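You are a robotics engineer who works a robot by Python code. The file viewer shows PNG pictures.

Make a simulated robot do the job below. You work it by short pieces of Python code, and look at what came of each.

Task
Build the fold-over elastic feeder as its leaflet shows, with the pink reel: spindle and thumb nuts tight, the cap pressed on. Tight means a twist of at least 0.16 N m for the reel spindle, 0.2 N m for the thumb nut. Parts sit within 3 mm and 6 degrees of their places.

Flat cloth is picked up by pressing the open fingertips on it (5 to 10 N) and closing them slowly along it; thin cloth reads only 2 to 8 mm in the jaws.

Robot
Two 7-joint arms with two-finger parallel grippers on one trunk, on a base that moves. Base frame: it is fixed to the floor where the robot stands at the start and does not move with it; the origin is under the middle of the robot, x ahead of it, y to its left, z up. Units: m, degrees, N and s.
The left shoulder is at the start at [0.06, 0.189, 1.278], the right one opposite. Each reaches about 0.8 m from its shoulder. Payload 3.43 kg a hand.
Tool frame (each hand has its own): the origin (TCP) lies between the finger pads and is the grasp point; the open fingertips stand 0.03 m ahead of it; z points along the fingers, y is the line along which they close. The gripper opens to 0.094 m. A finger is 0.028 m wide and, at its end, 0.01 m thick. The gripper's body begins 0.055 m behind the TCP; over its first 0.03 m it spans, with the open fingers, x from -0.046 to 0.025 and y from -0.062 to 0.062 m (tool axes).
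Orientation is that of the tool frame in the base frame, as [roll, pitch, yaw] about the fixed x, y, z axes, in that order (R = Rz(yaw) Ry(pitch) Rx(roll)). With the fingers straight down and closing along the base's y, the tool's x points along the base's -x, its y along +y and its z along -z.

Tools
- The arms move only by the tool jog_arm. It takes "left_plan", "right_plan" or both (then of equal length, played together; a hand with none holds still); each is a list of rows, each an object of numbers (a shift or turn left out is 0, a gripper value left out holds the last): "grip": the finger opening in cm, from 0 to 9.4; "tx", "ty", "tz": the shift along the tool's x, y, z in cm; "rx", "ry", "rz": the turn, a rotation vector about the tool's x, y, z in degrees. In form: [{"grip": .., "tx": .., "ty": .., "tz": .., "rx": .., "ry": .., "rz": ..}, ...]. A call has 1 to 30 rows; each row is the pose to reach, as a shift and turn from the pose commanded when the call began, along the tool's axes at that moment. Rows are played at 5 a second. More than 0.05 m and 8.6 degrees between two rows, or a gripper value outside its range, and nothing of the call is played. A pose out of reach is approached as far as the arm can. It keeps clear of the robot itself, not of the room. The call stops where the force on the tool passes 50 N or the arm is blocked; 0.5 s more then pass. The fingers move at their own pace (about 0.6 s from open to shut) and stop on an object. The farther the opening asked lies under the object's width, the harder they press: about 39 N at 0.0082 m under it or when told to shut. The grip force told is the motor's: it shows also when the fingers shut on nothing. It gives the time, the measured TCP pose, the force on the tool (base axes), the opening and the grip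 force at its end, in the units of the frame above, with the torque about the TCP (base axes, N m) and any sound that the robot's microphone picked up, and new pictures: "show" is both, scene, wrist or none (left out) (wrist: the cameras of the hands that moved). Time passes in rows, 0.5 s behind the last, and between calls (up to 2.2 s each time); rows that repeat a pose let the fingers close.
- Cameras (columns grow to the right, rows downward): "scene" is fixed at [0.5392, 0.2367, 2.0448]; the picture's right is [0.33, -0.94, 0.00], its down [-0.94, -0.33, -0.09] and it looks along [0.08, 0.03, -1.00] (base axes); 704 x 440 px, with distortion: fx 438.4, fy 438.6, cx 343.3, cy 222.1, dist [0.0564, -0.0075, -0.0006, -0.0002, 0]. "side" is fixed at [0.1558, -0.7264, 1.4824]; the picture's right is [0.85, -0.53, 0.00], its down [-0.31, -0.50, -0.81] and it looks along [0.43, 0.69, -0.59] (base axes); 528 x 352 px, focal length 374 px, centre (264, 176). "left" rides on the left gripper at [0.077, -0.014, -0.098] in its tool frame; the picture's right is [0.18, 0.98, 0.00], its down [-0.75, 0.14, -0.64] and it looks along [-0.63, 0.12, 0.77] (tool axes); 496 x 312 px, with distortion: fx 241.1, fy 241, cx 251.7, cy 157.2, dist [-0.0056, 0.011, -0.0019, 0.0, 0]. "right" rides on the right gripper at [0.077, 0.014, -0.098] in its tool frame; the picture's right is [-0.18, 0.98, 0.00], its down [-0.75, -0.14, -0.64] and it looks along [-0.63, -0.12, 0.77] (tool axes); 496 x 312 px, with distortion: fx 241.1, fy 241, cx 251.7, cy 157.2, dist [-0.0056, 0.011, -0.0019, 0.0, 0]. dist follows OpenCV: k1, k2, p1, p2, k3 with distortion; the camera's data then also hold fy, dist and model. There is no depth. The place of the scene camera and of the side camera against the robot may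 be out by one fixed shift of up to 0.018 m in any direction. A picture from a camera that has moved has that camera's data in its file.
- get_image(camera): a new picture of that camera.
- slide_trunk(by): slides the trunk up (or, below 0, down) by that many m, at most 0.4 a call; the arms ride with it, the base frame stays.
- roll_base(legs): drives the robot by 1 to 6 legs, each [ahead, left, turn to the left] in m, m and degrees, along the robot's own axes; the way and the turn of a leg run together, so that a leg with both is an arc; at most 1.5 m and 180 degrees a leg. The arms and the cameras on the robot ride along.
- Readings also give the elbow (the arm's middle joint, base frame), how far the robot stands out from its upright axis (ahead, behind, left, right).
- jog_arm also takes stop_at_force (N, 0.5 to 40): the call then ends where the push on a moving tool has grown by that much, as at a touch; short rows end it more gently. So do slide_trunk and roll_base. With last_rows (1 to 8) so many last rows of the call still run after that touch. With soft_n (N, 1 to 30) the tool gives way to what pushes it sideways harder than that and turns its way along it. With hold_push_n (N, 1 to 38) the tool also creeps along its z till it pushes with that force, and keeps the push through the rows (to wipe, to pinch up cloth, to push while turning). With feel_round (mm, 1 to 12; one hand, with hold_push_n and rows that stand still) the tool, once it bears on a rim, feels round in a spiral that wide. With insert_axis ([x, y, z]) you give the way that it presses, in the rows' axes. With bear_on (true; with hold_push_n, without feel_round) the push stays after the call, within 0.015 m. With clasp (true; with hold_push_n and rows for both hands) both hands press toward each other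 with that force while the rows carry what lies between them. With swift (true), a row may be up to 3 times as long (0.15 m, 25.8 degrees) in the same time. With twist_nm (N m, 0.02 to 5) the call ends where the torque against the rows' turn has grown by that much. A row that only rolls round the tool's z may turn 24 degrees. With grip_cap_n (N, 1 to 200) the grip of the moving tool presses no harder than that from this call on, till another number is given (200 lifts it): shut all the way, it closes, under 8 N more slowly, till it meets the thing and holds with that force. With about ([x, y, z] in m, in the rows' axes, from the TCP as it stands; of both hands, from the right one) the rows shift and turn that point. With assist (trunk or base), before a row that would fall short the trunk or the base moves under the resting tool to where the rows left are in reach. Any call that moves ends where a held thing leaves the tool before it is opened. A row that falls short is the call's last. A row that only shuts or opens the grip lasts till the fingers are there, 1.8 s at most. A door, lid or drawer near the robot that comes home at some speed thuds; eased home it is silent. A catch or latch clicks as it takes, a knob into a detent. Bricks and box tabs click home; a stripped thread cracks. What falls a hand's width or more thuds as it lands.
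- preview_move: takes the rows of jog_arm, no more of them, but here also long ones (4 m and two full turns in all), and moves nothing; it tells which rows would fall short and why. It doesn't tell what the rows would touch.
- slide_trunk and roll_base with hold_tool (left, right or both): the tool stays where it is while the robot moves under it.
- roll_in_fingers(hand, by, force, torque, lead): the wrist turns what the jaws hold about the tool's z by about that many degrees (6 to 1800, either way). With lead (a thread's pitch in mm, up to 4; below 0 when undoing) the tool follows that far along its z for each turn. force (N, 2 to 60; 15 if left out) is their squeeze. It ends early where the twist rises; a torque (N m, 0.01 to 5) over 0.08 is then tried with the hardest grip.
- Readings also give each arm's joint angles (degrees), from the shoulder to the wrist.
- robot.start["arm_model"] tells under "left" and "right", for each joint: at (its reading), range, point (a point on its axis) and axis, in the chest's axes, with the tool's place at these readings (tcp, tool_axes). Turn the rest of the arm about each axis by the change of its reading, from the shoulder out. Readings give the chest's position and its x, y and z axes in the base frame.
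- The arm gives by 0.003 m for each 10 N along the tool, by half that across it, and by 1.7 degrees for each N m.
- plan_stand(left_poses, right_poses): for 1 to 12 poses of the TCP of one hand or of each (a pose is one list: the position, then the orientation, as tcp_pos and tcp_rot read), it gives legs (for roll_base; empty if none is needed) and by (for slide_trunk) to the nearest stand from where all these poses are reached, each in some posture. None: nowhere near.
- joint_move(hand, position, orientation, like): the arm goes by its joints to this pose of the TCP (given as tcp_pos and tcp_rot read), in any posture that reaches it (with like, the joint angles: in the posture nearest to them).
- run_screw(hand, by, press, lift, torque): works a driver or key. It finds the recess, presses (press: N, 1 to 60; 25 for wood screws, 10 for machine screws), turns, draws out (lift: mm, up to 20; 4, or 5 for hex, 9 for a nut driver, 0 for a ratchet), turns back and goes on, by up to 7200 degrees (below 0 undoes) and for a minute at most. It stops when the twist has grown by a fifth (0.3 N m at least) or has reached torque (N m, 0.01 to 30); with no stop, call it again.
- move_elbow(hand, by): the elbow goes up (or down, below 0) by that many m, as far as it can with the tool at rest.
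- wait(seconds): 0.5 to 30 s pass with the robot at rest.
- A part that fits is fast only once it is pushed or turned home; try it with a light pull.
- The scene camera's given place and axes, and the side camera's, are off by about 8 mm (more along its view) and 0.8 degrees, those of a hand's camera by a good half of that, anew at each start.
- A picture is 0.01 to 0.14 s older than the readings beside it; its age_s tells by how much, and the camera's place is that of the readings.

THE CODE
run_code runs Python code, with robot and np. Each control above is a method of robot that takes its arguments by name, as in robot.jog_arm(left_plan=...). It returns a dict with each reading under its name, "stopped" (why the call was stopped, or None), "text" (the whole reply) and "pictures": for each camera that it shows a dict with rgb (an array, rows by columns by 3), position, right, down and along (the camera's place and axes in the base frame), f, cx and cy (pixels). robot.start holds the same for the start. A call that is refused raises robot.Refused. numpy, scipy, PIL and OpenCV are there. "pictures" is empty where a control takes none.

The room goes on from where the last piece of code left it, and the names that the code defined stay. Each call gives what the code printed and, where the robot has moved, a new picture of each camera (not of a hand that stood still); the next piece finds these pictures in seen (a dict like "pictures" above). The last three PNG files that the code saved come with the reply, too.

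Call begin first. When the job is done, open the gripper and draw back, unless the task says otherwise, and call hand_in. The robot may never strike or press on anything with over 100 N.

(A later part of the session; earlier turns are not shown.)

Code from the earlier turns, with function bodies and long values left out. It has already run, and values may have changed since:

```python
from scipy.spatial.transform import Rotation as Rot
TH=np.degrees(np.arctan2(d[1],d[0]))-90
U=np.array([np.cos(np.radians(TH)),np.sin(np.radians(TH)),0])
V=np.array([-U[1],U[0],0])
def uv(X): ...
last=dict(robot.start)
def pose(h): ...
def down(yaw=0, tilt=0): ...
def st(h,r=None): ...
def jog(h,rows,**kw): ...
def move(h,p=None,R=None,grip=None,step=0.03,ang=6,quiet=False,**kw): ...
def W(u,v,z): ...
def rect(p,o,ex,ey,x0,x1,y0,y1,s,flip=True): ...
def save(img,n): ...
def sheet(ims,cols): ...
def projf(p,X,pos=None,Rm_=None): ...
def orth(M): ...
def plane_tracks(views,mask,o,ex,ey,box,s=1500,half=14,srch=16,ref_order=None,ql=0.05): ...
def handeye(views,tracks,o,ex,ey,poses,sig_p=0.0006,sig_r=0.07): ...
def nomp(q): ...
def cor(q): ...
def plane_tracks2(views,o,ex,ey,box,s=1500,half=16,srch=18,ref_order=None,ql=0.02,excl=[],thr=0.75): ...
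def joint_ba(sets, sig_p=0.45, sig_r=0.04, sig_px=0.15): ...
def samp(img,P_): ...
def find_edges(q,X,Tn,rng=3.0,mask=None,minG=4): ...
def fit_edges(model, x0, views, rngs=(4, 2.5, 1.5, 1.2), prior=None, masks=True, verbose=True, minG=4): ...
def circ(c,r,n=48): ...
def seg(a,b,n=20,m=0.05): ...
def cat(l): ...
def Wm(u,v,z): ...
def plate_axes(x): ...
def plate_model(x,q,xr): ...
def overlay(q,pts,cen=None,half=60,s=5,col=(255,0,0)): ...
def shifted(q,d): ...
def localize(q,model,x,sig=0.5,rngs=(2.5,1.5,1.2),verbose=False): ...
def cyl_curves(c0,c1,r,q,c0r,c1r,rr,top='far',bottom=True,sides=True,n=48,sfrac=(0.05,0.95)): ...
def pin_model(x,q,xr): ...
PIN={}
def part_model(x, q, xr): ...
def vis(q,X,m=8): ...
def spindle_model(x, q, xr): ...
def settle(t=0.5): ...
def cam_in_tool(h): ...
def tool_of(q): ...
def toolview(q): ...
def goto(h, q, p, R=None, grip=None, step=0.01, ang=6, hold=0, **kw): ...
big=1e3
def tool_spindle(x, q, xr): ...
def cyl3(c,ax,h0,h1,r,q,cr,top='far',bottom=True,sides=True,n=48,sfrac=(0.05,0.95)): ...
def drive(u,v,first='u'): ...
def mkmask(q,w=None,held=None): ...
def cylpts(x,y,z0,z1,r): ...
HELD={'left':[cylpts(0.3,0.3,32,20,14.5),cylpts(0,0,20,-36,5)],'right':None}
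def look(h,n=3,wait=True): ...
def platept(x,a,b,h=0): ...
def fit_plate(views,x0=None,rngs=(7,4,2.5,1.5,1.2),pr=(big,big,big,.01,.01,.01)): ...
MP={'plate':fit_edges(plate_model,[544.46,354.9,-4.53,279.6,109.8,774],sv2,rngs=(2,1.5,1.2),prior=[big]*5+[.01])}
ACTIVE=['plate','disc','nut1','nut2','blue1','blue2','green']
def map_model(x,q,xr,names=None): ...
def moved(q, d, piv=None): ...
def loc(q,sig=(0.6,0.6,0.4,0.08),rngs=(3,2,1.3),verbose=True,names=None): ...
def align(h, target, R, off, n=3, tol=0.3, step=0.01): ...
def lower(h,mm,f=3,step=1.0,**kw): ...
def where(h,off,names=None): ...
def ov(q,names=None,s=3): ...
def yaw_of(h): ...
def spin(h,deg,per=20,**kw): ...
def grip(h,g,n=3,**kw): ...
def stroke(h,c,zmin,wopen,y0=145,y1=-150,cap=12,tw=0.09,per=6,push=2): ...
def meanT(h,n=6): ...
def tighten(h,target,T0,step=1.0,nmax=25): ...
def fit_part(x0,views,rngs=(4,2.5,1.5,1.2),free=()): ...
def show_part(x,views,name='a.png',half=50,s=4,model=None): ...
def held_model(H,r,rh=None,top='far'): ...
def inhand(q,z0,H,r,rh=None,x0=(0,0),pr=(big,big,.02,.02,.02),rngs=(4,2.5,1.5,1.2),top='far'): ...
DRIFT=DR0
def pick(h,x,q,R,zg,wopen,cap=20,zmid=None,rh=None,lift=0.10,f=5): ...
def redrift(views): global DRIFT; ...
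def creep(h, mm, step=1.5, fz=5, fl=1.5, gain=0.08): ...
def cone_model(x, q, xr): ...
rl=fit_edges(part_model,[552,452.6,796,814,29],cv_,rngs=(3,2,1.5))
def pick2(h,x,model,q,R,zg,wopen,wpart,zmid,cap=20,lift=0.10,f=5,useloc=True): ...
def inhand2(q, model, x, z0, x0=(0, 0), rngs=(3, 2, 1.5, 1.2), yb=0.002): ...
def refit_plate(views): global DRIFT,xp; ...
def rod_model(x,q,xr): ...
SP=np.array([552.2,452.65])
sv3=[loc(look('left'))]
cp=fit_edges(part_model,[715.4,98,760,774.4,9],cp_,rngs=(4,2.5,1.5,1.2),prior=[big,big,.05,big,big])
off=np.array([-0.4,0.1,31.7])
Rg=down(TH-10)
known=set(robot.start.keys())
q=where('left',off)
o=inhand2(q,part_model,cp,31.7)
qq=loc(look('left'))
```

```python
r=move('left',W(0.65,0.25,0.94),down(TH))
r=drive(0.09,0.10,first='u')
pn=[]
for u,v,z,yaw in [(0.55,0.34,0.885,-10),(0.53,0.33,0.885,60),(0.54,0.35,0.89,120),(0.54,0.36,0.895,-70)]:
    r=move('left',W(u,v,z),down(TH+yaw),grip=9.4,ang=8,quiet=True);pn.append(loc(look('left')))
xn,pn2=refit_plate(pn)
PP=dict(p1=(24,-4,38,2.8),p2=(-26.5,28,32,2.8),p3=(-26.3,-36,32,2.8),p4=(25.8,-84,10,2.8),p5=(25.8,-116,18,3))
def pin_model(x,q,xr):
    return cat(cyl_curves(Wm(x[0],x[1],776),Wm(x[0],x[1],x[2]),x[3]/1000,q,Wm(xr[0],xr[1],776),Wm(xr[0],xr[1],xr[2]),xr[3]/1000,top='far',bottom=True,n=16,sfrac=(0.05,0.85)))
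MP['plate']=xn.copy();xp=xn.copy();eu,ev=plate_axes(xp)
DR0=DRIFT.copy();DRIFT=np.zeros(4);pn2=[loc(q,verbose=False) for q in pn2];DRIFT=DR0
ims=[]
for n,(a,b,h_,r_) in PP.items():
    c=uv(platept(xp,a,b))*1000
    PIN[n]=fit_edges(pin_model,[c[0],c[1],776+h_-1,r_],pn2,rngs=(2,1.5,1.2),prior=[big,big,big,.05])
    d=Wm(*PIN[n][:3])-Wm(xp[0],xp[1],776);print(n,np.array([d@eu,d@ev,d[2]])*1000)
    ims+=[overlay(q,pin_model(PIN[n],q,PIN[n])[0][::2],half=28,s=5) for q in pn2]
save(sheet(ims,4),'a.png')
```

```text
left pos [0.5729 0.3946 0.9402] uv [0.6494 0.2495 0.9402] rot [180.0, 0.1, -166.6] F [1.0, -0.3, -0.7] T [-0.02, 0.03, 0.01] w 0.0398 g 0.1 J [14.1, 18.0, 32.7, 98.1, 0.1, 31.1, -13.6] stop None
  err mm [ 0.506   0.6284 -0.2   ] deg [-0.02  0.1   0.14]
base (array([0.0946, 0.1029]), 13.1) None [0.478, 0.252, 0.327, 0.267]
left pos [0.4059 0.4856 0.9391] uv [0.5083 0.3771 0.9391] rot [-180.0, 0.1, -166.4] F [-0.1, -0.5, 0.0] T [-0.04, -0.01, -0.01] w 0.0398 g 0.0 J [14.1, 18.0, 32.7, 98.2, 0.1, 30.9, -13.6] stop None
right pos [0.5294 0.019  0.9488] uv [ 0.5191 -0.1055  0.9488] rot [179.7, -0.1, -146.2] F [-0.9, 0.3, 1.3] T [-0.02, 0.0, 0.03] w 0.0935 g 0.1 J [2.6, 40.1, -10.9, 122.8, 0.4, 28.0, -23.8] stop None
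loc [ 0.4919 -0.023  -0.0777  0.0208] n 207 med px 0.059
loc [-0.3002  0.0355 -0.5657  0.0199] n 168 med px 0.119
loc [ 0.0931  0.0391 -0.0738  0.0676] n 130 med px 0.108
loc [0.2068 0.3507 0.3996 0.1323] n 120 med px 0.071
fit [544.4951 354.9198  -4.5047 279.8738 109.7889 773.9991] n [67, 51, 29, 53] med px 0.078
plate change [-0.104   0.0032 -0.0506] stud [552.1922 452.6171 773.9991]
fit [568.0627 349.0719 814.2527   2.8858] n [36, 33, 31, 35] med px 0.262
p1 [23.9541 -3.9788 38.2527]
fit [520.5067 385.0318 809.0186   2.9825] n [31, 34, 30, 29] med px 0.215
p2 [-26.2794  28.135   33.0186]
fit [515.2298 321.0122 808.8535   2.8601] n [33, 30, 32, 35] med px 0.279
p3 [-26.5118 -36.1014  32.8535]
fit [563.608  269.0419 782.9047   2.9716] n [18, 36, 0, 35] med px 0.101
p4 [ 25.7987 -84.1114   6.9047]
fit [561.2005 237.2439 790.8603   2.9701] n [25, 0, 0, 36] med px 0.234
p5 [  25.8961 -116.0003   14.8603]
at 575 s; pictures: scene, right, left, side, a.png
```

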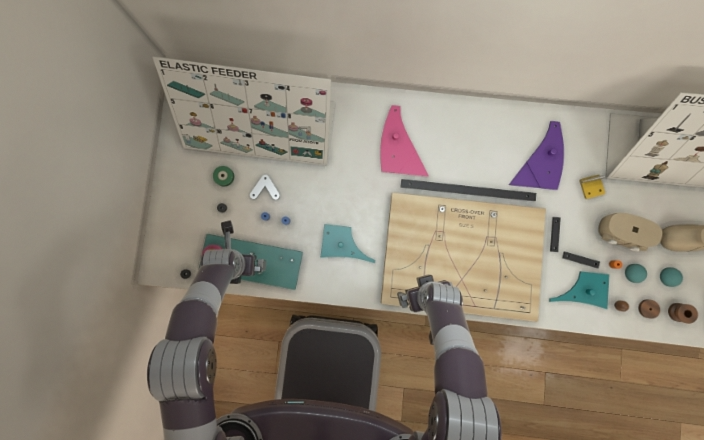

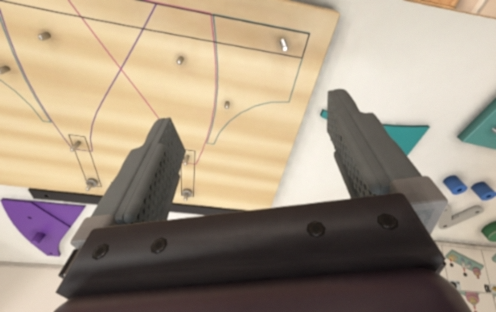

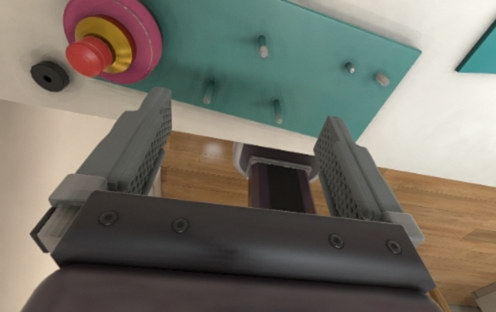

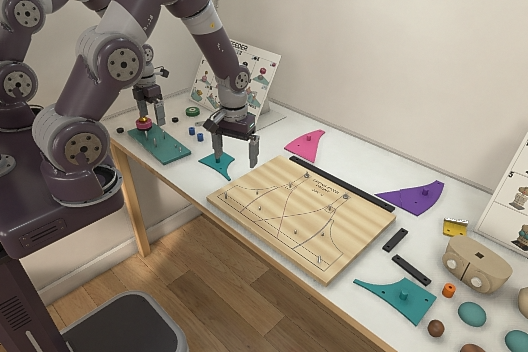

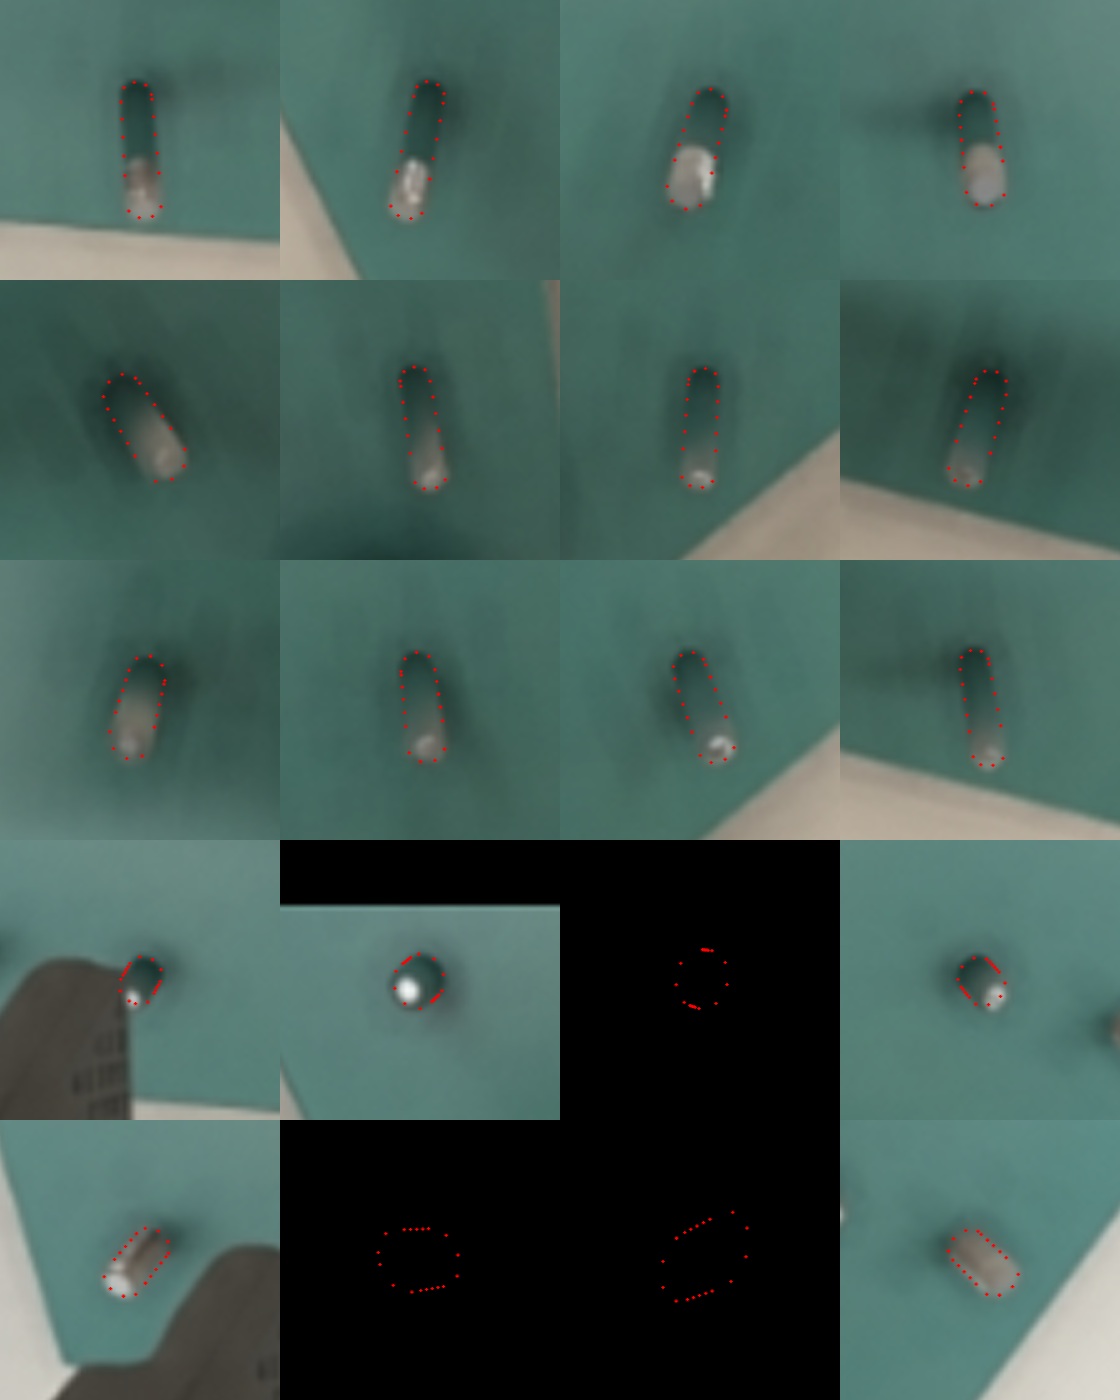

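```python
PF=dict(p1=(24,-4,39.5),p2=(-26.3,28,35),p3=(-26.3,-36,35),p4=(25.9,-84,9),p5=(25.9,-116,16))
def pinxy(n): return uv(platept(MP['plate'],*PF[n][:2]))[:2]*1000
MP['reel']=fit_edges(part_model,rl,pn2+sv3+[qq],rngs=(2,1.5,1.2),prior=[big,big,1,1,.1]);ACTIVE.append('reel')
DRIFT=np.array([0.15,0.0,-0.25,0.05])
RL=np.array([677.8,329.2,759.3,783.2,11.2,3.2])
r=move('left',W(0.66,0.33,0.88),down(TH-10),grip=5.0,ang=8);q=loc(look('left'))
RL=fit_edges(part_model,RL,[q],prior=[big,big,.02,.02,.02,big])
e,qs=pick2('left',RL,part_model,q,down(TH-10),797.0,3.7,2.24,828,cap=20,lift=0.07)
o=[inhand2(qq_,part_model,RL,e[2]) for qq_ in qs];save(sheet([a[1] for a in o],3),'a.png');off=o[-1][0];print(off)
```

```text
fit [552.2116 452.5549 797.8795 814.7028  29.0934] n [64, 47, 34, 41, 68, 68, 68] med px 0.176
left pos [0.4412 0.4722 0.8908] uv [0.5395 0.3558 0.8908] rot [179.7, 0.2, 16.5] F [-0.2, -0.1, -0.4] T [-0.03, 0.01, 0.03] w 0.0496 g 0.0 J [10.3, 28.6, 33.2, 89.9, 0.7, 28.4, 172.6] stop None
  err mm [123.1987   3.1463 -10.8   ] deg [  0.21   0.48 167.04]
loc [ 0.0653  0.2816 -0.5425  0.1422] n 161 med px 0.086
fit [677.8 329.2 759.3 783.2  11.2   3.2] n [0] med px 0.0
loc [ 0.1269 -0.4094  0.2808  0.1774] n 163 med px 0.07
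fit [677.8 329.2 759.3 783.2  11.2   3.2] n [0] med px 0.0
tool [0.5395 0.3549 0.891 ]
Traceback (most recent call last):
  File "code63", line 9, in <module>
    e,qs=pick2('left',RL,part_model,q,down(TH-10),797.0,3.7,2.24,828,cap=20,lift=0.07)
         ~~~~~^^^^^^^^^^^^^^^^^^^^^^^^^^^^^^^^^^^^^^^^^^^^^^^^^^^^^^^^^^^^^^^^^^^^^^^^
  File "code53", line 9, in pick2
    r=goto(h,q2,Wm(x2[0],x2[1],zg),R,step=0.005,stop_at_force=f,hold=1);st(h)
  File "code25", line 12, in goto
    return jog(h,rows,**kw)
  File "code4", line 19, in jog
    r=upd(robot.jog_arm(**{h+'_plan':rows},**kw))
          ~~~~~~~~~~~~~^^^^^^^^^^^^^^^^^^^^^^^^^
Refused: the rows must be a list of 1 to 30 entries
at 577 s; pictures: scene, left, side
```

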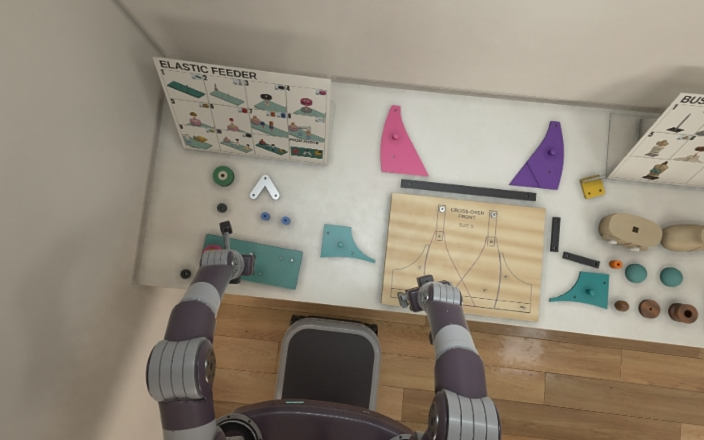

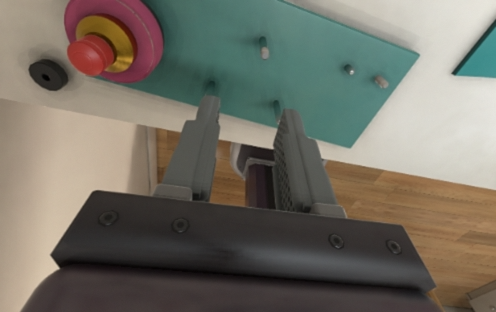

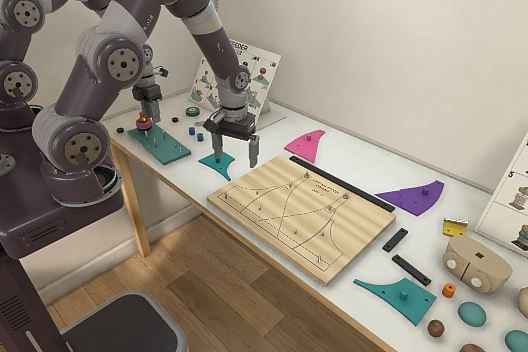

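```python
print(r['text'][-400:])
_move=move
def move(h,p=None,R=None,**kw):
    if R is not None:
        j7=last[h+'_joint angles'][6];rv=Rot.from_matrix(pose(h)[1].T@R).as_rotvec(degrees=True)
        j7n=j7+(-rv[2] if h=='left' else rv[2])
        if abs(j7n)>168: raise RuntimeError('wrist limit %.0f'%j7n)
    r=_move(h,p,R,**kw)
    if p is not None and not r['stopped'] and np.linalg.norm(np.array(p)-pose(h)[0])>0.012: raise RuntimeError('fell short')
    return r
r=jog('left',[dict(tz=-1),dict(tz=-2)]);r=spin('left',165,per=15);st('left')
r=move('left',W(0.66,0.33,0.88),down(TH-10),grip=5.0,ang=8);q=loc(look('left'))
RL=fit_edges(part_model,RL,[q],prior=[big,big,.02,.02,.02,big])
e,qs=pick2('left',RL,part_model,q,down(TH-10),797.0,3.7,2.24,828,cap=20,lift=0.07)
o=[inhand2(qq_,part_model,RL,e[2]) for qq_ in qs];save(sheet([a[1] for a in o],3),'a.png');off=o[-1][0];print(off)
```

```text
40.1, -10.9, 122.8, 0.5, 28.0, -23.8]
right_elbow: [0.3729, -0.0131, 1.3789]
left joints allow a turn about the tool's z of: [340.0, 0.0]
trunk travel left (down, up): [-0.707, 0.283]
robot x, y, heading: [0.0679, 0.1221, 13.1]
stands out: [0.55, 0.252, 0.308, 0.268]
chest position: [0.0664, 0.1208, 1.1351]
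chest axes: [[0.9743, 0.2254, -0.0019], [-0.2254, 0.9743, -0.0001], [0.0018, 0.0006, 1.0]]
left pos [0.4421 0.4709 0.9106] uv [0.5401 0.3543 0.9106] rot [-179.6, 0.0, -148.5] F [0.0, -0.3, -0.6] T [0.01, -0.02, -0.02] w 0.0367 g 0.0 J [10.3, 25.7, 32.6, 91.0, 0.6, 30.5, 7.8] stop None
left pos [0.5648 0.476  0.8815] uv [0.6605 0.3305 0.8815] rot [-179.8, -0.1, -176.5] F [0.4, -0.5, -0.7] T [-0.01, 0.04, 0.01] w 0.0501 g 0.1 J [5.2, 51.9, 20.0, 61.6, 0.1, 46.4, -14.9] stop None
  err mm [-0.4013 -0.6537 -1.5   ] deg [ 0.21 -0.09  0.04]
loc [-0.1435 -0.6042 -0.6338  0.0141] n 229 med px 0.106
fit [677.8233 329.2456 759.2967 783.2048  11.2541   3.3205] n [88] med px 0.096
loc [ 1.3183  0.4521 -0.174   0.0205] n 242 med px 0.165
fit [677.7804 329.2304 759.2924 783.2119  11.2996   3.3326] n [87] med px 0.127
tool [0.6778 0.329  0.8275]
left pos [0.581  0.4783 0.7977] uv [0.6768 0.329  0.7977] rot [-179.9, 0.0, -176.5] F [-0.1, -1.0, 0.1] T [-0.01, 0.02, 0.02] w 0.0372 g 0.0 J [5.0, 68.5, 17.1, 49.4, 0.1, 44.9, -14.6] stop None
loc [ 0.8585  0.1612 -1.2447  0.0221] n 237 med px 0.216
fit [677.7535 329.2611 759.2941 783.2107  11.397    3.3497] n [86] med px 0.115
part in tool [ 0.7085 -0.6153 37.0165]
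left pos [0.5813 0.4783 0.7979] uv [0.6771 0.3289 0.7979] rot [180.0, -0.3, -176.5] F [-0.7, -0.3, -0.1] T [-0.02, 0.0, -0.03] w 0.0219 g 18.3 J [5.0, 68.7, 16.9, 49.2, 0.1, 45.3, -14.6] stop None
left pos [0.5813 0.4796 0.8729] uv [0.6774 0.3302 0.8729] rot [180.0, -0.3, -176.5] F [0.3, -1.3, -0.7] T [-0.01, 0.0, 0.02] w 0.0219 g 18.6 J [5.0, 57.5, 17.2, 55.8, 0.1, 49.6, -14.6] stop None
fit [ -0.7041  -0.6427 759.2934 783.2115  11.3999   3.3475] n [85] med px 0.12
fit [ -0.7698   0.2248 759.2917 783.2138  11.3809   3.3357] n [54] med px 0.151
fit [ -0.6947   0.1947 759.2926 783.2124  11.2848   3.3627] n [57] med px 0.117
[ 0.6947  0.1947 37.0165]
at 594 s; pictures: scene, left, side, a.png
```

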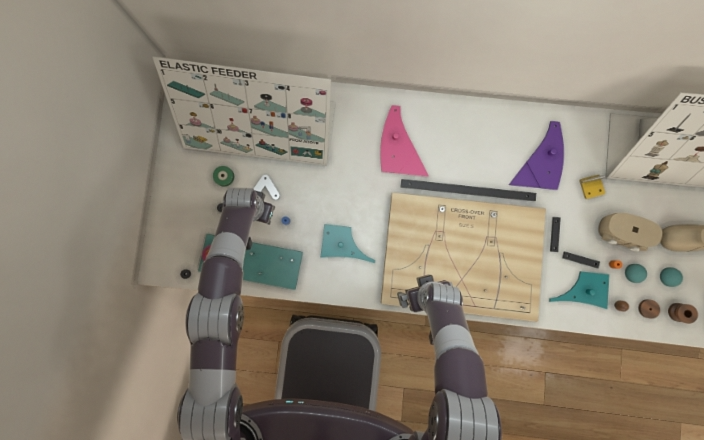

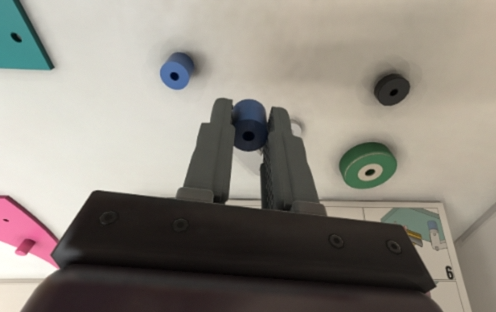

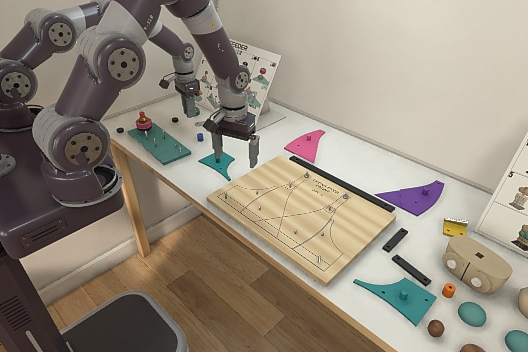

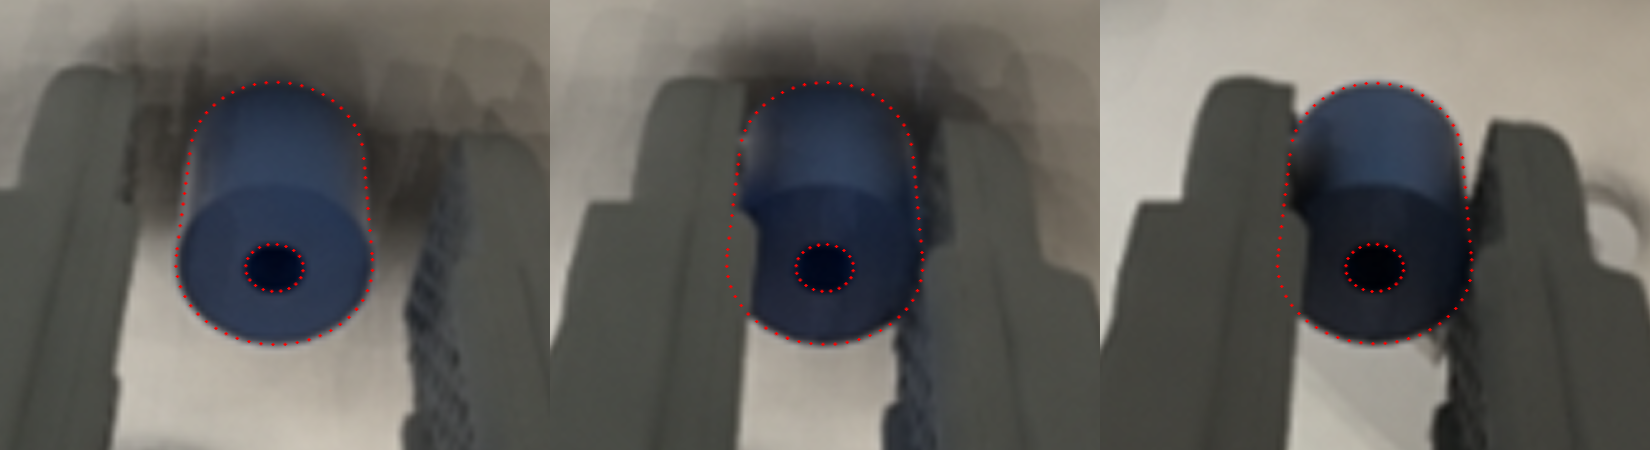

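```python
ACTIVE.remove('blue1');off=np.array([0.7,0.2,37.6]);HELD['left']=[cylpts(0.7,0,38,13,11.5)]
c=pinxy('p2');Rg=down(TH-10);print(c)
r=move('left',W(0.60,0.36,0.90),Rg);r=move('left',Wm(c[0],c[1],875),Rg,step=0.02)
q=align('left',Wm(c[0],c[1],814),Rg,off,n=5)
creep('left',12,step=1.5,fz=3,fl=1.2,gain=0.12);q=where('left',off)
```

```text
[520.4755 384.8989]
left pos [0.4999 0.4916 0.8995] uv [0.6011 0.3609 0.8995] rot [-179.9, -0.3, -176.5] F [0.3, -0.3, -0.3] T [-0.02, -0.02, 0.01] w 0.0219 g 18.1 J [9.4, 37.8, 27.1, 76.6, 0.1, 38.6, -19.0] stop None
  err mm [-0.8573 -1.1345  0.5   ] deg [ 0.12 -0.29  0.04]
left pos [0.416  0.4947 0.8737] uv [0.5203 0.3836 0.8737] rot [179.9, 0.3, -176.5] F [0.2, -0.6, 0.6] T [0.0, -0.02, 0.0] w 0.0219 g 18.6 J [15.0, 28.2, 36.2, 91.1, 0.3, 24.2, -24.7] stop None
  err mm [-0.1009  1.3544  1.3   ] deg [-0.12  0.29  0.04]
loc [ 0.1726 -0.0631 -0.0014  0.0068] n 190 med px 0.101
  off by (uv mm) [  0.1091   1.3464 -22.6432] deg [-0.0101  0.2568  0.0327]
loc [ 0.1168 -0.5984 -0.6716 -0.0827] n 180 med px 0.134
  off by (uv mm) [ 0.5375  0.0489 -1.2144] deg [-0.0325  0.2824  0.0876]
loc [ 0.3089 -0.2164 -0.6602 -0.0833] n 179 med px 0.128
  off by (uv mm) [-0.3438 -0.2444 -0.2675] deg [-0.023   0.2786  0.1016]
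loc [ 0.4888 -0.4284 -1.0019 -0.0898] n 174 med px 0.119
  off by (uv mm) [-0.2394 -0.4034  0.6808] deg [-0.292  -0.4338 -0.4299]
loc [-0.3163 -0.0452 -0.607  -0.0538] n 177 med px 0.115
  off by (uv mm) [ 0.8062 -0.4477 -0.3225] deg [0.0574 0.1508 0.0974]
loc [ 0.1612  0.4812 -1.0466 -0.0953] n 178 med px 0.124
  off by (uv mm) [-0.2094  0.6972 -0.3917] deg [0.1014 0.1211 0.1038]
  z 0.8491 uv [522.3073 384.8133] F [-0.7 -0.4  0.5] T [0.0, 0.0, 0.01]
  z 0.8477 uv [520.4744 383.609 ] F [-0.1 -0.3 -0.5] T [0.01, 0.0, -0.04]
  z 0.8473 uv [521.0578 383.4685] F [1.4 1.3 0.6] T [0.01, 0.0, -0.04]
  z 0.8443 uv [521.2685 384.3435] F [ 0.1  3.1 -0.7] T [0.11, 0.02, -0.01]
  z 0.8432 uv [520.6816 384.8963] F [ 0.8  0.6 -0.2] T [-0.01, -0.04, -0.04]
  z 0.8423 uv [521.4827 384.8062] F [-0.1  1.2  1.3] T [0.06, -0.01, 0.02]
  z 0.8396 uv [520.8526 384.7522] F [-0.4  0.1 -0.7] T [0.0, 0.01, 0.0]
  z 0.8397 uv [520.9498 384.7288] F [0.3 0.2 0.8] T [0.01, 0.0, 0.0]
loc [-0.0652 -0.3538  0.3445 -0.123 ] n 160 med px 0.165
  held point at [520.1762 384.5746 802.3996] lean [-0.2489 -0.1021] F [0.3, -0.4, -0.5] T [0.0, 0.04, 0.04]
at 609 s; pictures: scene, left, side
```

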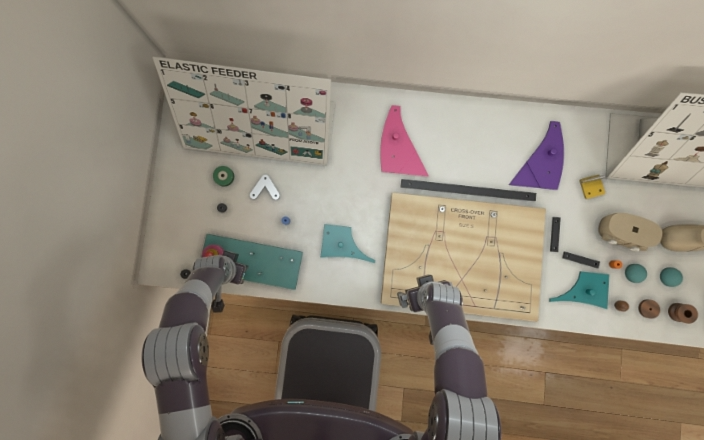

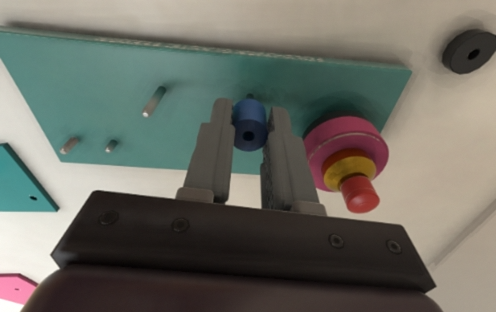

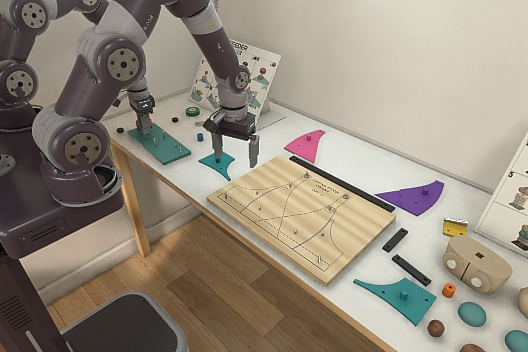

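```python
creep('left',21,step=3,fz=3,fl=1.2,gain=0.12);creep('left',9,step=1.0,fz=2.5,fl=1.2,gain=0.12);q=where('left',off)
```

```text
z 0.8361 uv [521.3387 384.6352] F [-0.1 -0.1 -0.1] T [-0.01, -0.01, -0.02]
  z 0.8327 uv [521.9851 385.6109] F [ 0.1 -0.6 -1.1] T [0.01, -0.02, 0.02]
  z 0.831 uv [521.3117 384.9502] F [0.2 0.3 0. ] T [0.02, -0.03, -0.01]
  z 0.8278 uv [521.0363 385.9423] F [0.7 0.3 0. ] T [0.03, -0.01, 0.02]
  z 0.824 uv [520.5375 384.7252] F [ 0.5  0.1 -0.7] T [0.0, -0.02, 0.01]
  z 0.8205 uv [520.3971 384.1419] F [-0.1  0.2  0.5] T [0.01, 0.0, -0.02]
  z 0.8181 uv [520.3467 384.3598] F [0.3 2.6 0.9] T [0.05, -0.06, 0.04]
  z 0.817 uv [520.7482 385.6002] F [-0.6  0.1 -0.2] T [0.04, 0.0, 0.02]
  z 0.8167 uv [520.9498 384.7288] F [0.4 2.9 1.2] T [0.05, -0.02, 0.04]
  z 0.8147 uv [521.5403 383.7637] F [-0.7  0.4 -1.2] T [-0.03, 0.0, 0.0]
  z 0.8141 uv [521.6105 384.0554] F [-2.   1.1  0.6] T [0.03, 0.01, 0.0]
  z 0.8144 uv [522.2875 384.3038] F [0.3 1.1 1.2] T [0.0, -0.01, 0.01]
  z 0.8144 uv [522.2875 384.3038] F [-0.4 -0.3  2.4] T [-0.06, -0.04, 0.0]
  z 0.8144 uv [522.2875 384.3038] F [-0.3 -0.5  4.3] T [-0.02, -0.05, 0.01]
loc [-0.3999 -0.5589 -1.3693 -0.0097] n 107 med px 0.144
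  held point at [520.9296 384.5708 775.2707] lean [-0.1786 -0.1592] F [-0.7, -0.4, 5.0] T [0.0, 0.01, 0.01]
at 619 s; pictures: scene, left, side
```

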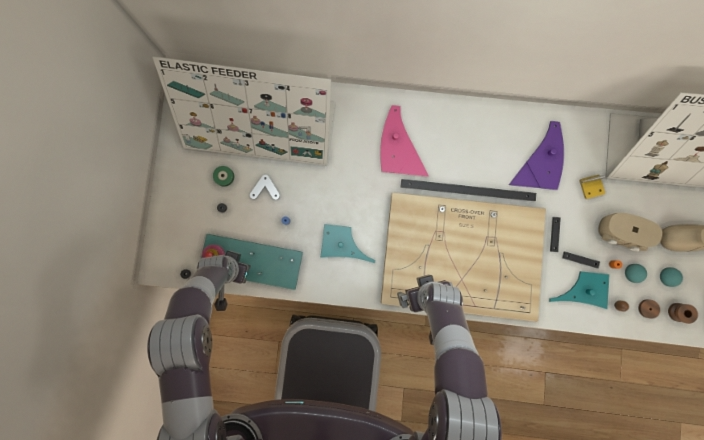

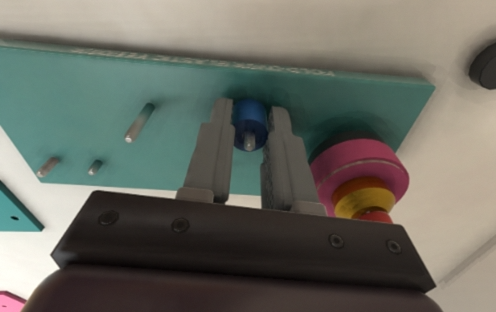

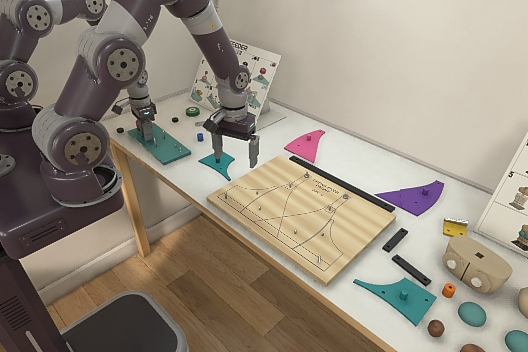

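```python
r=jog('left',[dict(tz=-0.15)]*2);grip('left',3.4,3);HELD['left']=None
r=jog('left',[dict(tz=-1.5*i) for i in range(1,7)]);st('left');qa_=loc(look('left'))
r=move('left',W(0.655,0.27,0.89),down(TH-10),grip=5.0);q=loc(look('left'))
RL2=RL.copy();RL2[:2]=MP['blue2'][:2];RL2=fit_edges(part_model,RL2,[q],prior=[big,big,.02,.02,.02,big])
e,qs=pick2('left',RL2,part_model,q,down(TH-10),797.0,3.7,2.24,828,cap=20,lift=0.07)
o=[inhand2(qq_,part_model,RL2,e[2]) for qq_ in qs];save(sheet([a[1] for a in o],3),'a.png');off=o[-1][0]+[0,0,0.6];print(off)
ACTIVE.remove('blue2')
```

```text
left pos [0.4164 0.498  0.901 ] uv [0.5214 0.3867 0.901 ] rot [-179.9, -0.2, -176.4] F [0.5, -0.5, -0.1] T [0.02, -0.03, -0.03] w 0.0341 g 0.0 J [15.3, 24.9, 34.4, 92.4, 0.0, 28.3, -24.8] stop None
loc [-0.3736  0.3437 -0.3279 -0.0715] n 189 med px 0.102
left pos [0.5707 0.4114 0.8905] uv [0.6512 0.2664 0.8905] rot [180.0, -0.2, -176.5] F [0.2, 0.1, 0.0] T [-0.03, 0.0, 0.0] w 0.05 g 0.1 J [-2.1, 48.6, 21.3, 64.2, -0.2, 45.9, -7.2] stop None
  err mm [ 2.8847  4.4432 -0.5   ] deg [ 0.01 -0.2   0.04]
loc [1.0826 0.7817 0.8976 0.0166] n 209 med px 0.116
fit [672.0523 269.5857 759.295  783.2077  11.2995   3.3076] n [88] med px 0.079
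loc [ 0.2718 -0.9034 -1.2149  0.0431] n 167 med px 0.172
fit [671.9704 269.5631 759.2909 783.214   11.3138   3.3346] n [85] med px 0.119
tool [0.6743 0.2705 0.8271]
left pos [0.5893 0.4193 0.7982] uv [0.6711 0.2697 0.7982] rot [-179.8, 0.1, -176.4] F [0.5, 0.6, 0.6] T [0.02, 0.0, 0.04] w 0.037 g 0.0 J [-1.5, 65.9, 19.1, 51.9, 0.4, 42.6, -8.3] stop None
loc [ 0.9716 -0.087  -2.0347  0.0786] n 116 med px 0.223
fit [671.9186 269.5467 759.2938 783.2113  11.3301   3.3262] n [85] med px 0.085
part in tool [ 0.7714  0.0482 36.8117]
left pos [0.5897 0.4191 0.7985] uv [0.6714 0.2694 0.7985] rot [-179.8, -0.2, -176.5] F [0.0, 0.8, -0.4] T [-0.02, 0.03, 0.01] w 0.022 g 18.6 J [-1.5, 66.5, 18.7, 51.4, 0.4, 43.6, -8.2] stop None
left pos [0.5897 0.42   0.8738] uv [0.6716 0.2703 0.8738] rot [-179.8, -0.2, -176.5] F [0.3, 0.3, -0.4] T [0.02, -0.02, -0.02] w 0.022 g 18.7 J [-1.4, 55.6, 18.6, 57.7, 0.4, 48.3, -8.3] stop None
fit [ -0.7156  -0.0039 759.2924 783.2132  11.3412   3.3219] n [86] med px 0.095
fit [ -0.8773   0.1389 759.2921 783.213   11.3172   3.3225] n [54] med px 0.078
fit [ -0.7999   0.0693 759.2961 783.2053  11.2753   3.33  ] n [57] med px 0.121
[ 0.7999  0.0693 37.4117]
at 637 s; pictures: scene, left, side, a.png
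```

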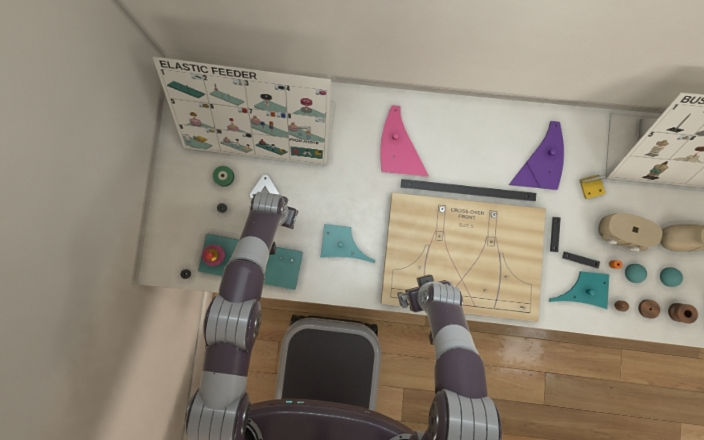

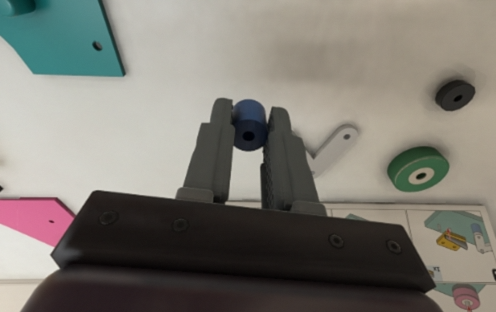

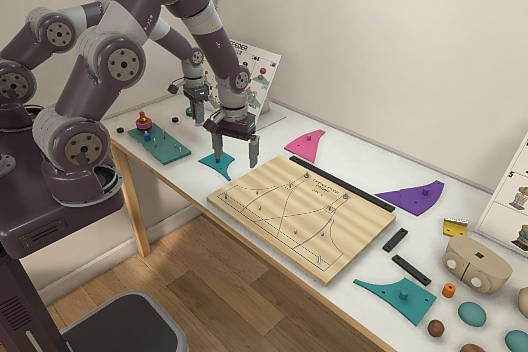

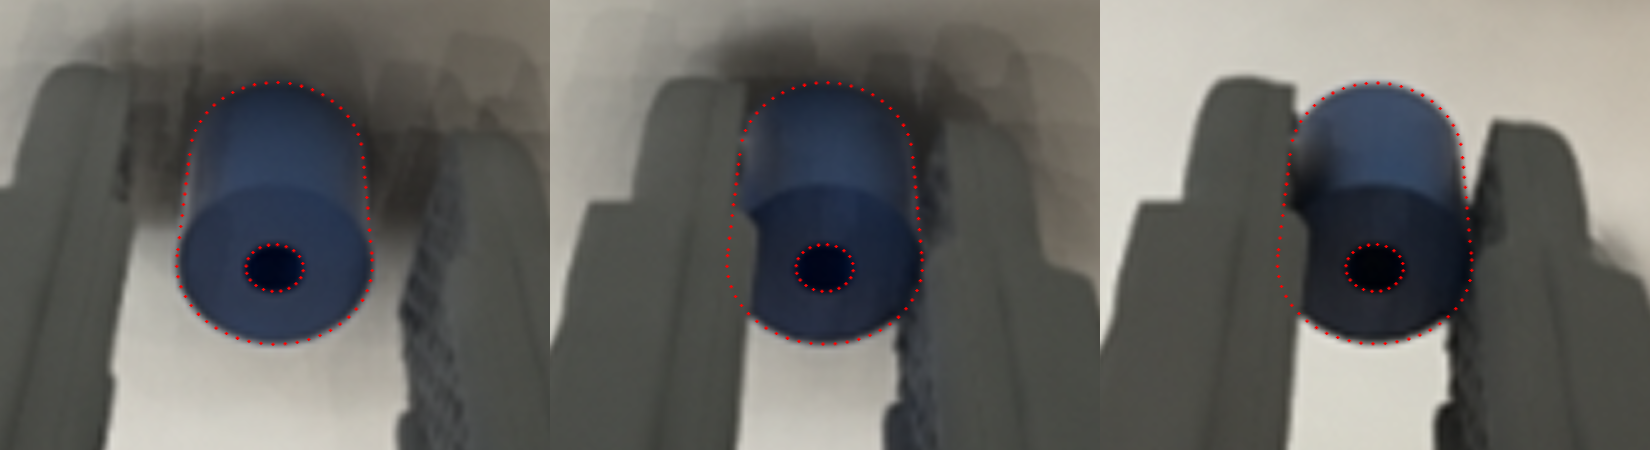

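```python
off=np.array([0.6,0.1,37.8]);HELD['left']=[cylpts(0.7,0,38,13,11.5)]
r=move('left',W(0.57,0.33,0.91),down(TH+40));w1=loc(look('left'))
r=move('left',W(0.52,0.33,0.90),down(TH-10));w2=loc(look('left'))
xn,v2=refit_plate([qa_,w1,w2]);MP['plate']=xn.copy();xp=xn.copy()
c=pinxy('p2');MP['rol2']=fit_edges(part_model,[c[0],c[1],775.3,799.3,11.25],v2,rngs=(2,1.5,1.2),prior=[big,big,.3,.3,.02]);print(c)
MP['reel']=fit_edges(part_model,MP['reel'],v2,rngs=(2,1.5,1.2),prior=[big,big,.02,.02,.02])
ACTIVE.append('rol2')
c=pinxy('p3');Rg=down(TH-10);print(c)
r=move('left',Wm(c[0],c[1],870),Rg,step=0.02)
q=align('left',Wm(c[0],c[1],813.5),Rg,off,n=5)
creep('left',12,step=1.5,fz=3,fl=1.2,gain=0.12);q=where('left',off)
```

```text
left pos [0.4777 0.4538 0.9109] uv [0.5707 0.3294 0.9109] rot [179.9, -0.2, -126.5] F [0.1, -1.0, -0.6] T [0.02, 0.01, 0.02] w 0.022 g 18.4 J [6.1, 30.2, 30.5, 84.6, 0.2, 34.7, 34.2] stop None
  err mm [-0.8     0.4757 -0.9   ] deg [ 0.1  -0.2   0.04]
loc [-0.142   0.2513 -0.4448  0.0406] n 215 med px 0.125
left pos [0.4275 0.4446 0.8988] uv [0.5197 0.3322 0.8988] rot [-179.9, 0.2, -176.1] F [0.3, 0.5, -0.5] T [0.0, 0.01, -0.02] w 0.022 g 19.3 J [7.1, 23.0, 36.1, 94.8, 0.2, 25.8, -16.5] stop None
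  err mm [ 0.7895 -2.0302  1.2   ] deg [ 0.09  0.21 -0.36]
loc [ 0.65   -0.1152 -0.3352 -0.0669] n 217 med px 0.15
fit [544.6412 355.1541  -4.6056 279.8718 109.7878 773.9987] n [80, 37, 73] med px 0.188
plate change [ 0.1461  0.2343 -0.1009] stud [552.5103 452.8377 773.9987]
fit [520.4065 384.4651 775.5984 800.2225  11.3295] n [66, 64, 68] med px 0.124
[520.6744 385.1755]
fit [552.3727 452.7228 797.8888 814.7031  29.0913] n [41, 41, 68] med px 0.165
[515.5354 321.3822]
left pos [0.4253 0.4335 0.8699] uv [0.515  0.3219 0.8699] rot [179.9, 0.2, -176.6] F [0.3, 0.3, 0.3] T [0.01, -0.04, 0.0] w 0.022 g 18.7 J [5.7, 26.6, 37.4, 94.4, 0.1, 21.2, -15.4] stop None
  err mm [ 0.6667 -0.3537  0.1   ] deg [-0.11  0.19  0.14]
loc [-0.4307 -0.7011 -0.2416  0.0489] n 229 med px 0.132
  off by (uv mm) [  0.9466  -0.2587 -18.8659] deg [-0.0943  0.2315  0.0804]
loc [ 0.1601  0.0993 -0.0656  0.0763] n 219 med px 0.128
  off by (uv mm) [0.4878 0.6603 0.3408] deg [0.0868 0.0178 0.0882]
loc [ 0.2168  0.3259 -0.1023  0.0854] n 222 med px 0.133
  off by (uv mm) [-0.3508  0.5873  0.2312] deg [0.073  0.0496 0.1092]
loc [ 0.8162 -0.4048 -0.8574  0.1319] n 217 med px 0.136
  off by (uv mm) [-0.1434 -0.3508  0.1343] deg [0.0564 0.0469 0.0831]
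loc [ 0.857  -0.4028 -0.8518  0.1389] n 217 med px 0.136
  off by (uv mm) [-0.1895 -0.3345  0.1277] deg [0.0575 0.048  0.0776]
loc [ 0.5131 -0.4769 -1.7775  0.06  ] n 214 med px 0.137
  off by (uv mm) [-0.0006 -0.3424 -0.0485] deg [-0.1596 -0.1054 -0.2704]
  z 0.8501 uv [515.7011 321.5004] F [ 0.8  0.2 -0.4] T [-0.04, -0.01, -0.01]
  z 0.8486 uv [516.5419 322.4294] F [-0.4 -1.   0.7] T [-0.01, -0.01, 0.0]
  z 0.8465 uv [515.5804 321.4266] F [0.  0.4 0.5] T [0.0, 0.0, -0.03]
  z 0.8457 uv [516.405  321.4337] F [-0.2 -0.1 -0.2] T [0.03, 0.02, 0.01]
  z 0.8443 uv [515.5066 321.5472] F [-0.4  0.3 -0.4] T [0.0, 0.03, 0.02]
  z 0.8431 uv [515.6435 322.5428] F [-0.1 -0.6  0.1] T [0.02, -0.04, -0.01]
  z 0.8416 uv [517.6455 321.0322] F [ 0.1 -0.3  0.3] T [0.0, -0.01, 0.0]
  z 0.8391 uv [516.1368 321.6012] F [ 0.1 -0.1 -0.4] T [-0.04, 0.0, 0.0]
loc [ 0.1087 -0.5299 -0.1049  0.0514] n 202 med px 0.159
  held point at [516.0537 321.3075 801.2664] lean [-0.1241  0.2148] F [0.2, -0.4, 0.6] T [-0.01, 0.02, -0.02]
at 655 s; pictures: scene, left, side
```

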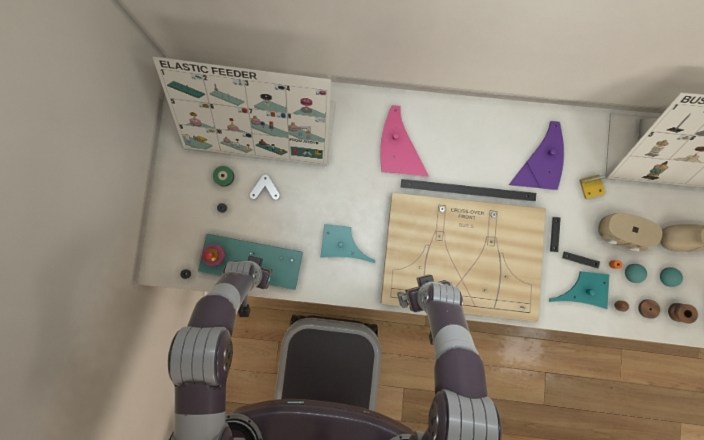

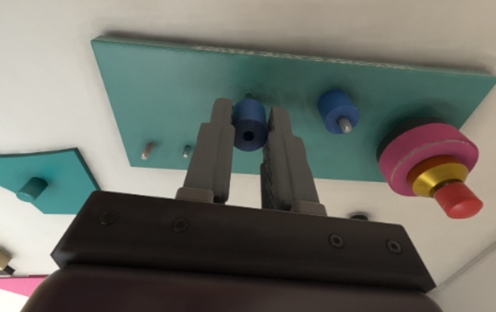

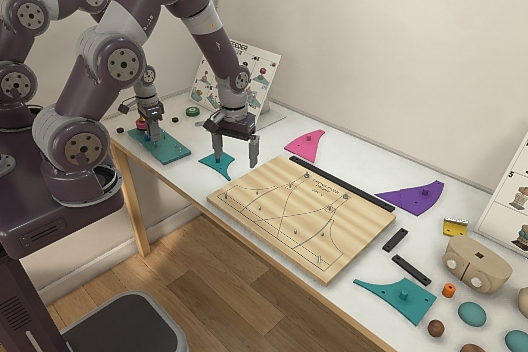

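```python
creep('left',21,step=3,fz=3,fl=1.2,gain=0.12);creep('left',9,step=1.0,fz=2.5,fl=1.2,gain=0.12);q=where('left',off)
p0,R0=tool_of(q);zs=(p0+R0@off/1000)[2]*1000
assert zs<777.5,zs
r=jog('left',[dict(tz=-0.12)]*2);grip('left',3.4,3);HELD['left']=None
r=jog('left',[dict(tz=-1.5*i) for i in range(1,7)]);st('left');qa_=loc(look('left'))
r=move('left',W(0.52,0.32,0.97),down(TH),grip=9.4)
r=move('right',W(0.52,-0.11,0.97),down(TH),grip=9.4)
r=drive(0.19,-0.36,first='v')
r=move('right',W(0.62,-0.65,0.93),down(TH));qo=look('right')
save(rect(qo,W(0,0,0.77),-V,U,0.50,0.85,0.55,0.95,2500),'a.png')
```

```text
z 0.8377 uv [517.2134 320.5191] F [0.7 0.  0.1] T [-0.04, 0.01, 0.01]
  z 0.8324 uv [515.3122 321.594 ] F [-0.5 -0.7 -0.4] T [-0.01, 0.0, 0.06]
  z 0.8303 uv [515.4995 322.3718] F [-0.2  0.1  0.3] T [0.03, 0.0, -0.02]
  z 0.827 uv [515.5769 321.8389] F [0.1 0.  0.2] T [0.02, 0.0, -0.02]
  z 0.8241 uv [515.5642 320.5048] F [ 0.  -0.6  0.5] T [0.03, 0.01, 0.0]
  z 0.823 uv [515.188  321.9325] F [ 0.2  0.3 -0.6] T [0.0, -0.01, -0.01]
  z 0.8181 uv [517.0622 321.1726] F [-0.6 -0.6 -0.4] T [0.05, -0.02, 0.02]
  z 0.8168 uv [515.9693 321.3329] F [-0.1 -0.3 -0.3] T [0.0, 0.01, 0.02]
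  z 0.8169 uv [516.8606 322.044 ] F [ 0.7  0.6 -0.4] T [0.02, -0.02, -0.01]
  z 0.8165 uv [516.7074 320.1266] F [-1.   0.8 -0.5] T [0.02, 0.01, 0.02]
  z 0.8166 uv [516.7074 320.1266] F [ 0.7 -0.9 -0.1] T [0.0, 0.02, 0.01]
  z 0.8153 uv [516.5923 322.2115] F [-0.7  0.   0.2] T [0.01, 0.06, -0.02]
  z 0.815 uv [516.4717 322.1377] F [-0.2 -0.7  1.5] T [-0.02, -0.01, 0.03]
  z 0.8149 uv [516.4177 322.7678] F [ 1.1 -1.2  4.9] T [-0.01, 0.06, 0.03]
loc [ 0.1872  0.1009 -1.1637  0.0316] n 176 med px 0.165
  held point at [515.5118 321.7498 775.668 ] lean [-0.0995  0.1524] F [0.2, -1.5, 4.8] T [-0.04, 0.0, -0.06]
left pos [0.4268 0.4348 0.9044] uv [0.5167 0.3228 0.9044] rot [179.8, -0.1, -176.3] F [0.0, 0.5, -0.1] T [0.0, -0.02, -0.03] w 0.0339 g 0.0 J [5.6, 22.4, 35.2, 96.3, -0.6, 26.1, -14.4] stop None
loc [ 0.2141 -0.1664 -0.5251  0.0059] n 275 med px 0.107
left pos [0.4292 0.4309 0.9691] uv [0.5182 0.3184 0.9691] rot [-179.8, 0.0, -166.6] F [0.0, -0.6, 0.6] T [0.01, -0.02, -0.03] w 0.0939 g 0.0 J [5.3, 15.0, 30.7, 98.6, 0.4, 35.6, -5.3] stop None
  err mm [1.4307 1.9478 0.9   ] deg [0.19 0.05 0.14]
right pos [0.5316 0.0151 0.9702] uv [ 0.5204 -0.1098  0.9702] rot [-179.8, -0.1, -166.7] F [0.5, 0.2, 0.9] T [-0.03, 0.0, 0.02] w 0.0935 g 0.0 J [2.7, 37.6, -11.4, 122.2, -0.3, 31.5, -2.8] stop None
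  err mm [-0.2988 -0.3018 -0.2   ] deg [ 0.22 -0.05  0.24]
base (array([ 0.1867, -0.3638]), 12.8) None [0.479, 0.248, 0.284, 0.268]
left pos [0.6339 0.0021 0.9679] uv [ 0.6168 -0.1464  0.9679] rot [-179.7, -0.3, -166.2] F [0.8, -0.2, -0.3] T [0.02, -0.02, 0.0] w 0.0939 g 0.1 J [5.3, 15.3, 30.6, 98.4, 0.4, 35.9, -4.8] stop None
right pos [ 0.7365 -0.4143  0.9679] uv [ 0.619  -0.5752  0.9679] rot [-179.8, -0.2, -166.6] F [0.7, 0.1, -0.5] T [-0.02, -0.03, 0.02] w 0.0935 g 0.1 J [2.7, 37.7, -11.4, 122.1, -0.3, 31.6, -2.9] stop None
right pos [ 0.7525 -0.4895  0.9309] uv [ 0.617  -0.6521  0.9309] rot [-179.9, -0.1, -166.6] F [0.0, -0.6, 0.1] T [0.0, -0.01, 0.02] w 0.0935 g 0.1 J [14.1, 43.5, -8.9, 118.1, -0.2, 27.2, -14.5] stop None
  err mm [ 2.4455  2.7174 -0.9   ] deg [ 0.12 -0.07  0.14]
at 677 s; pictures: scene, right, left, side, a.png
```

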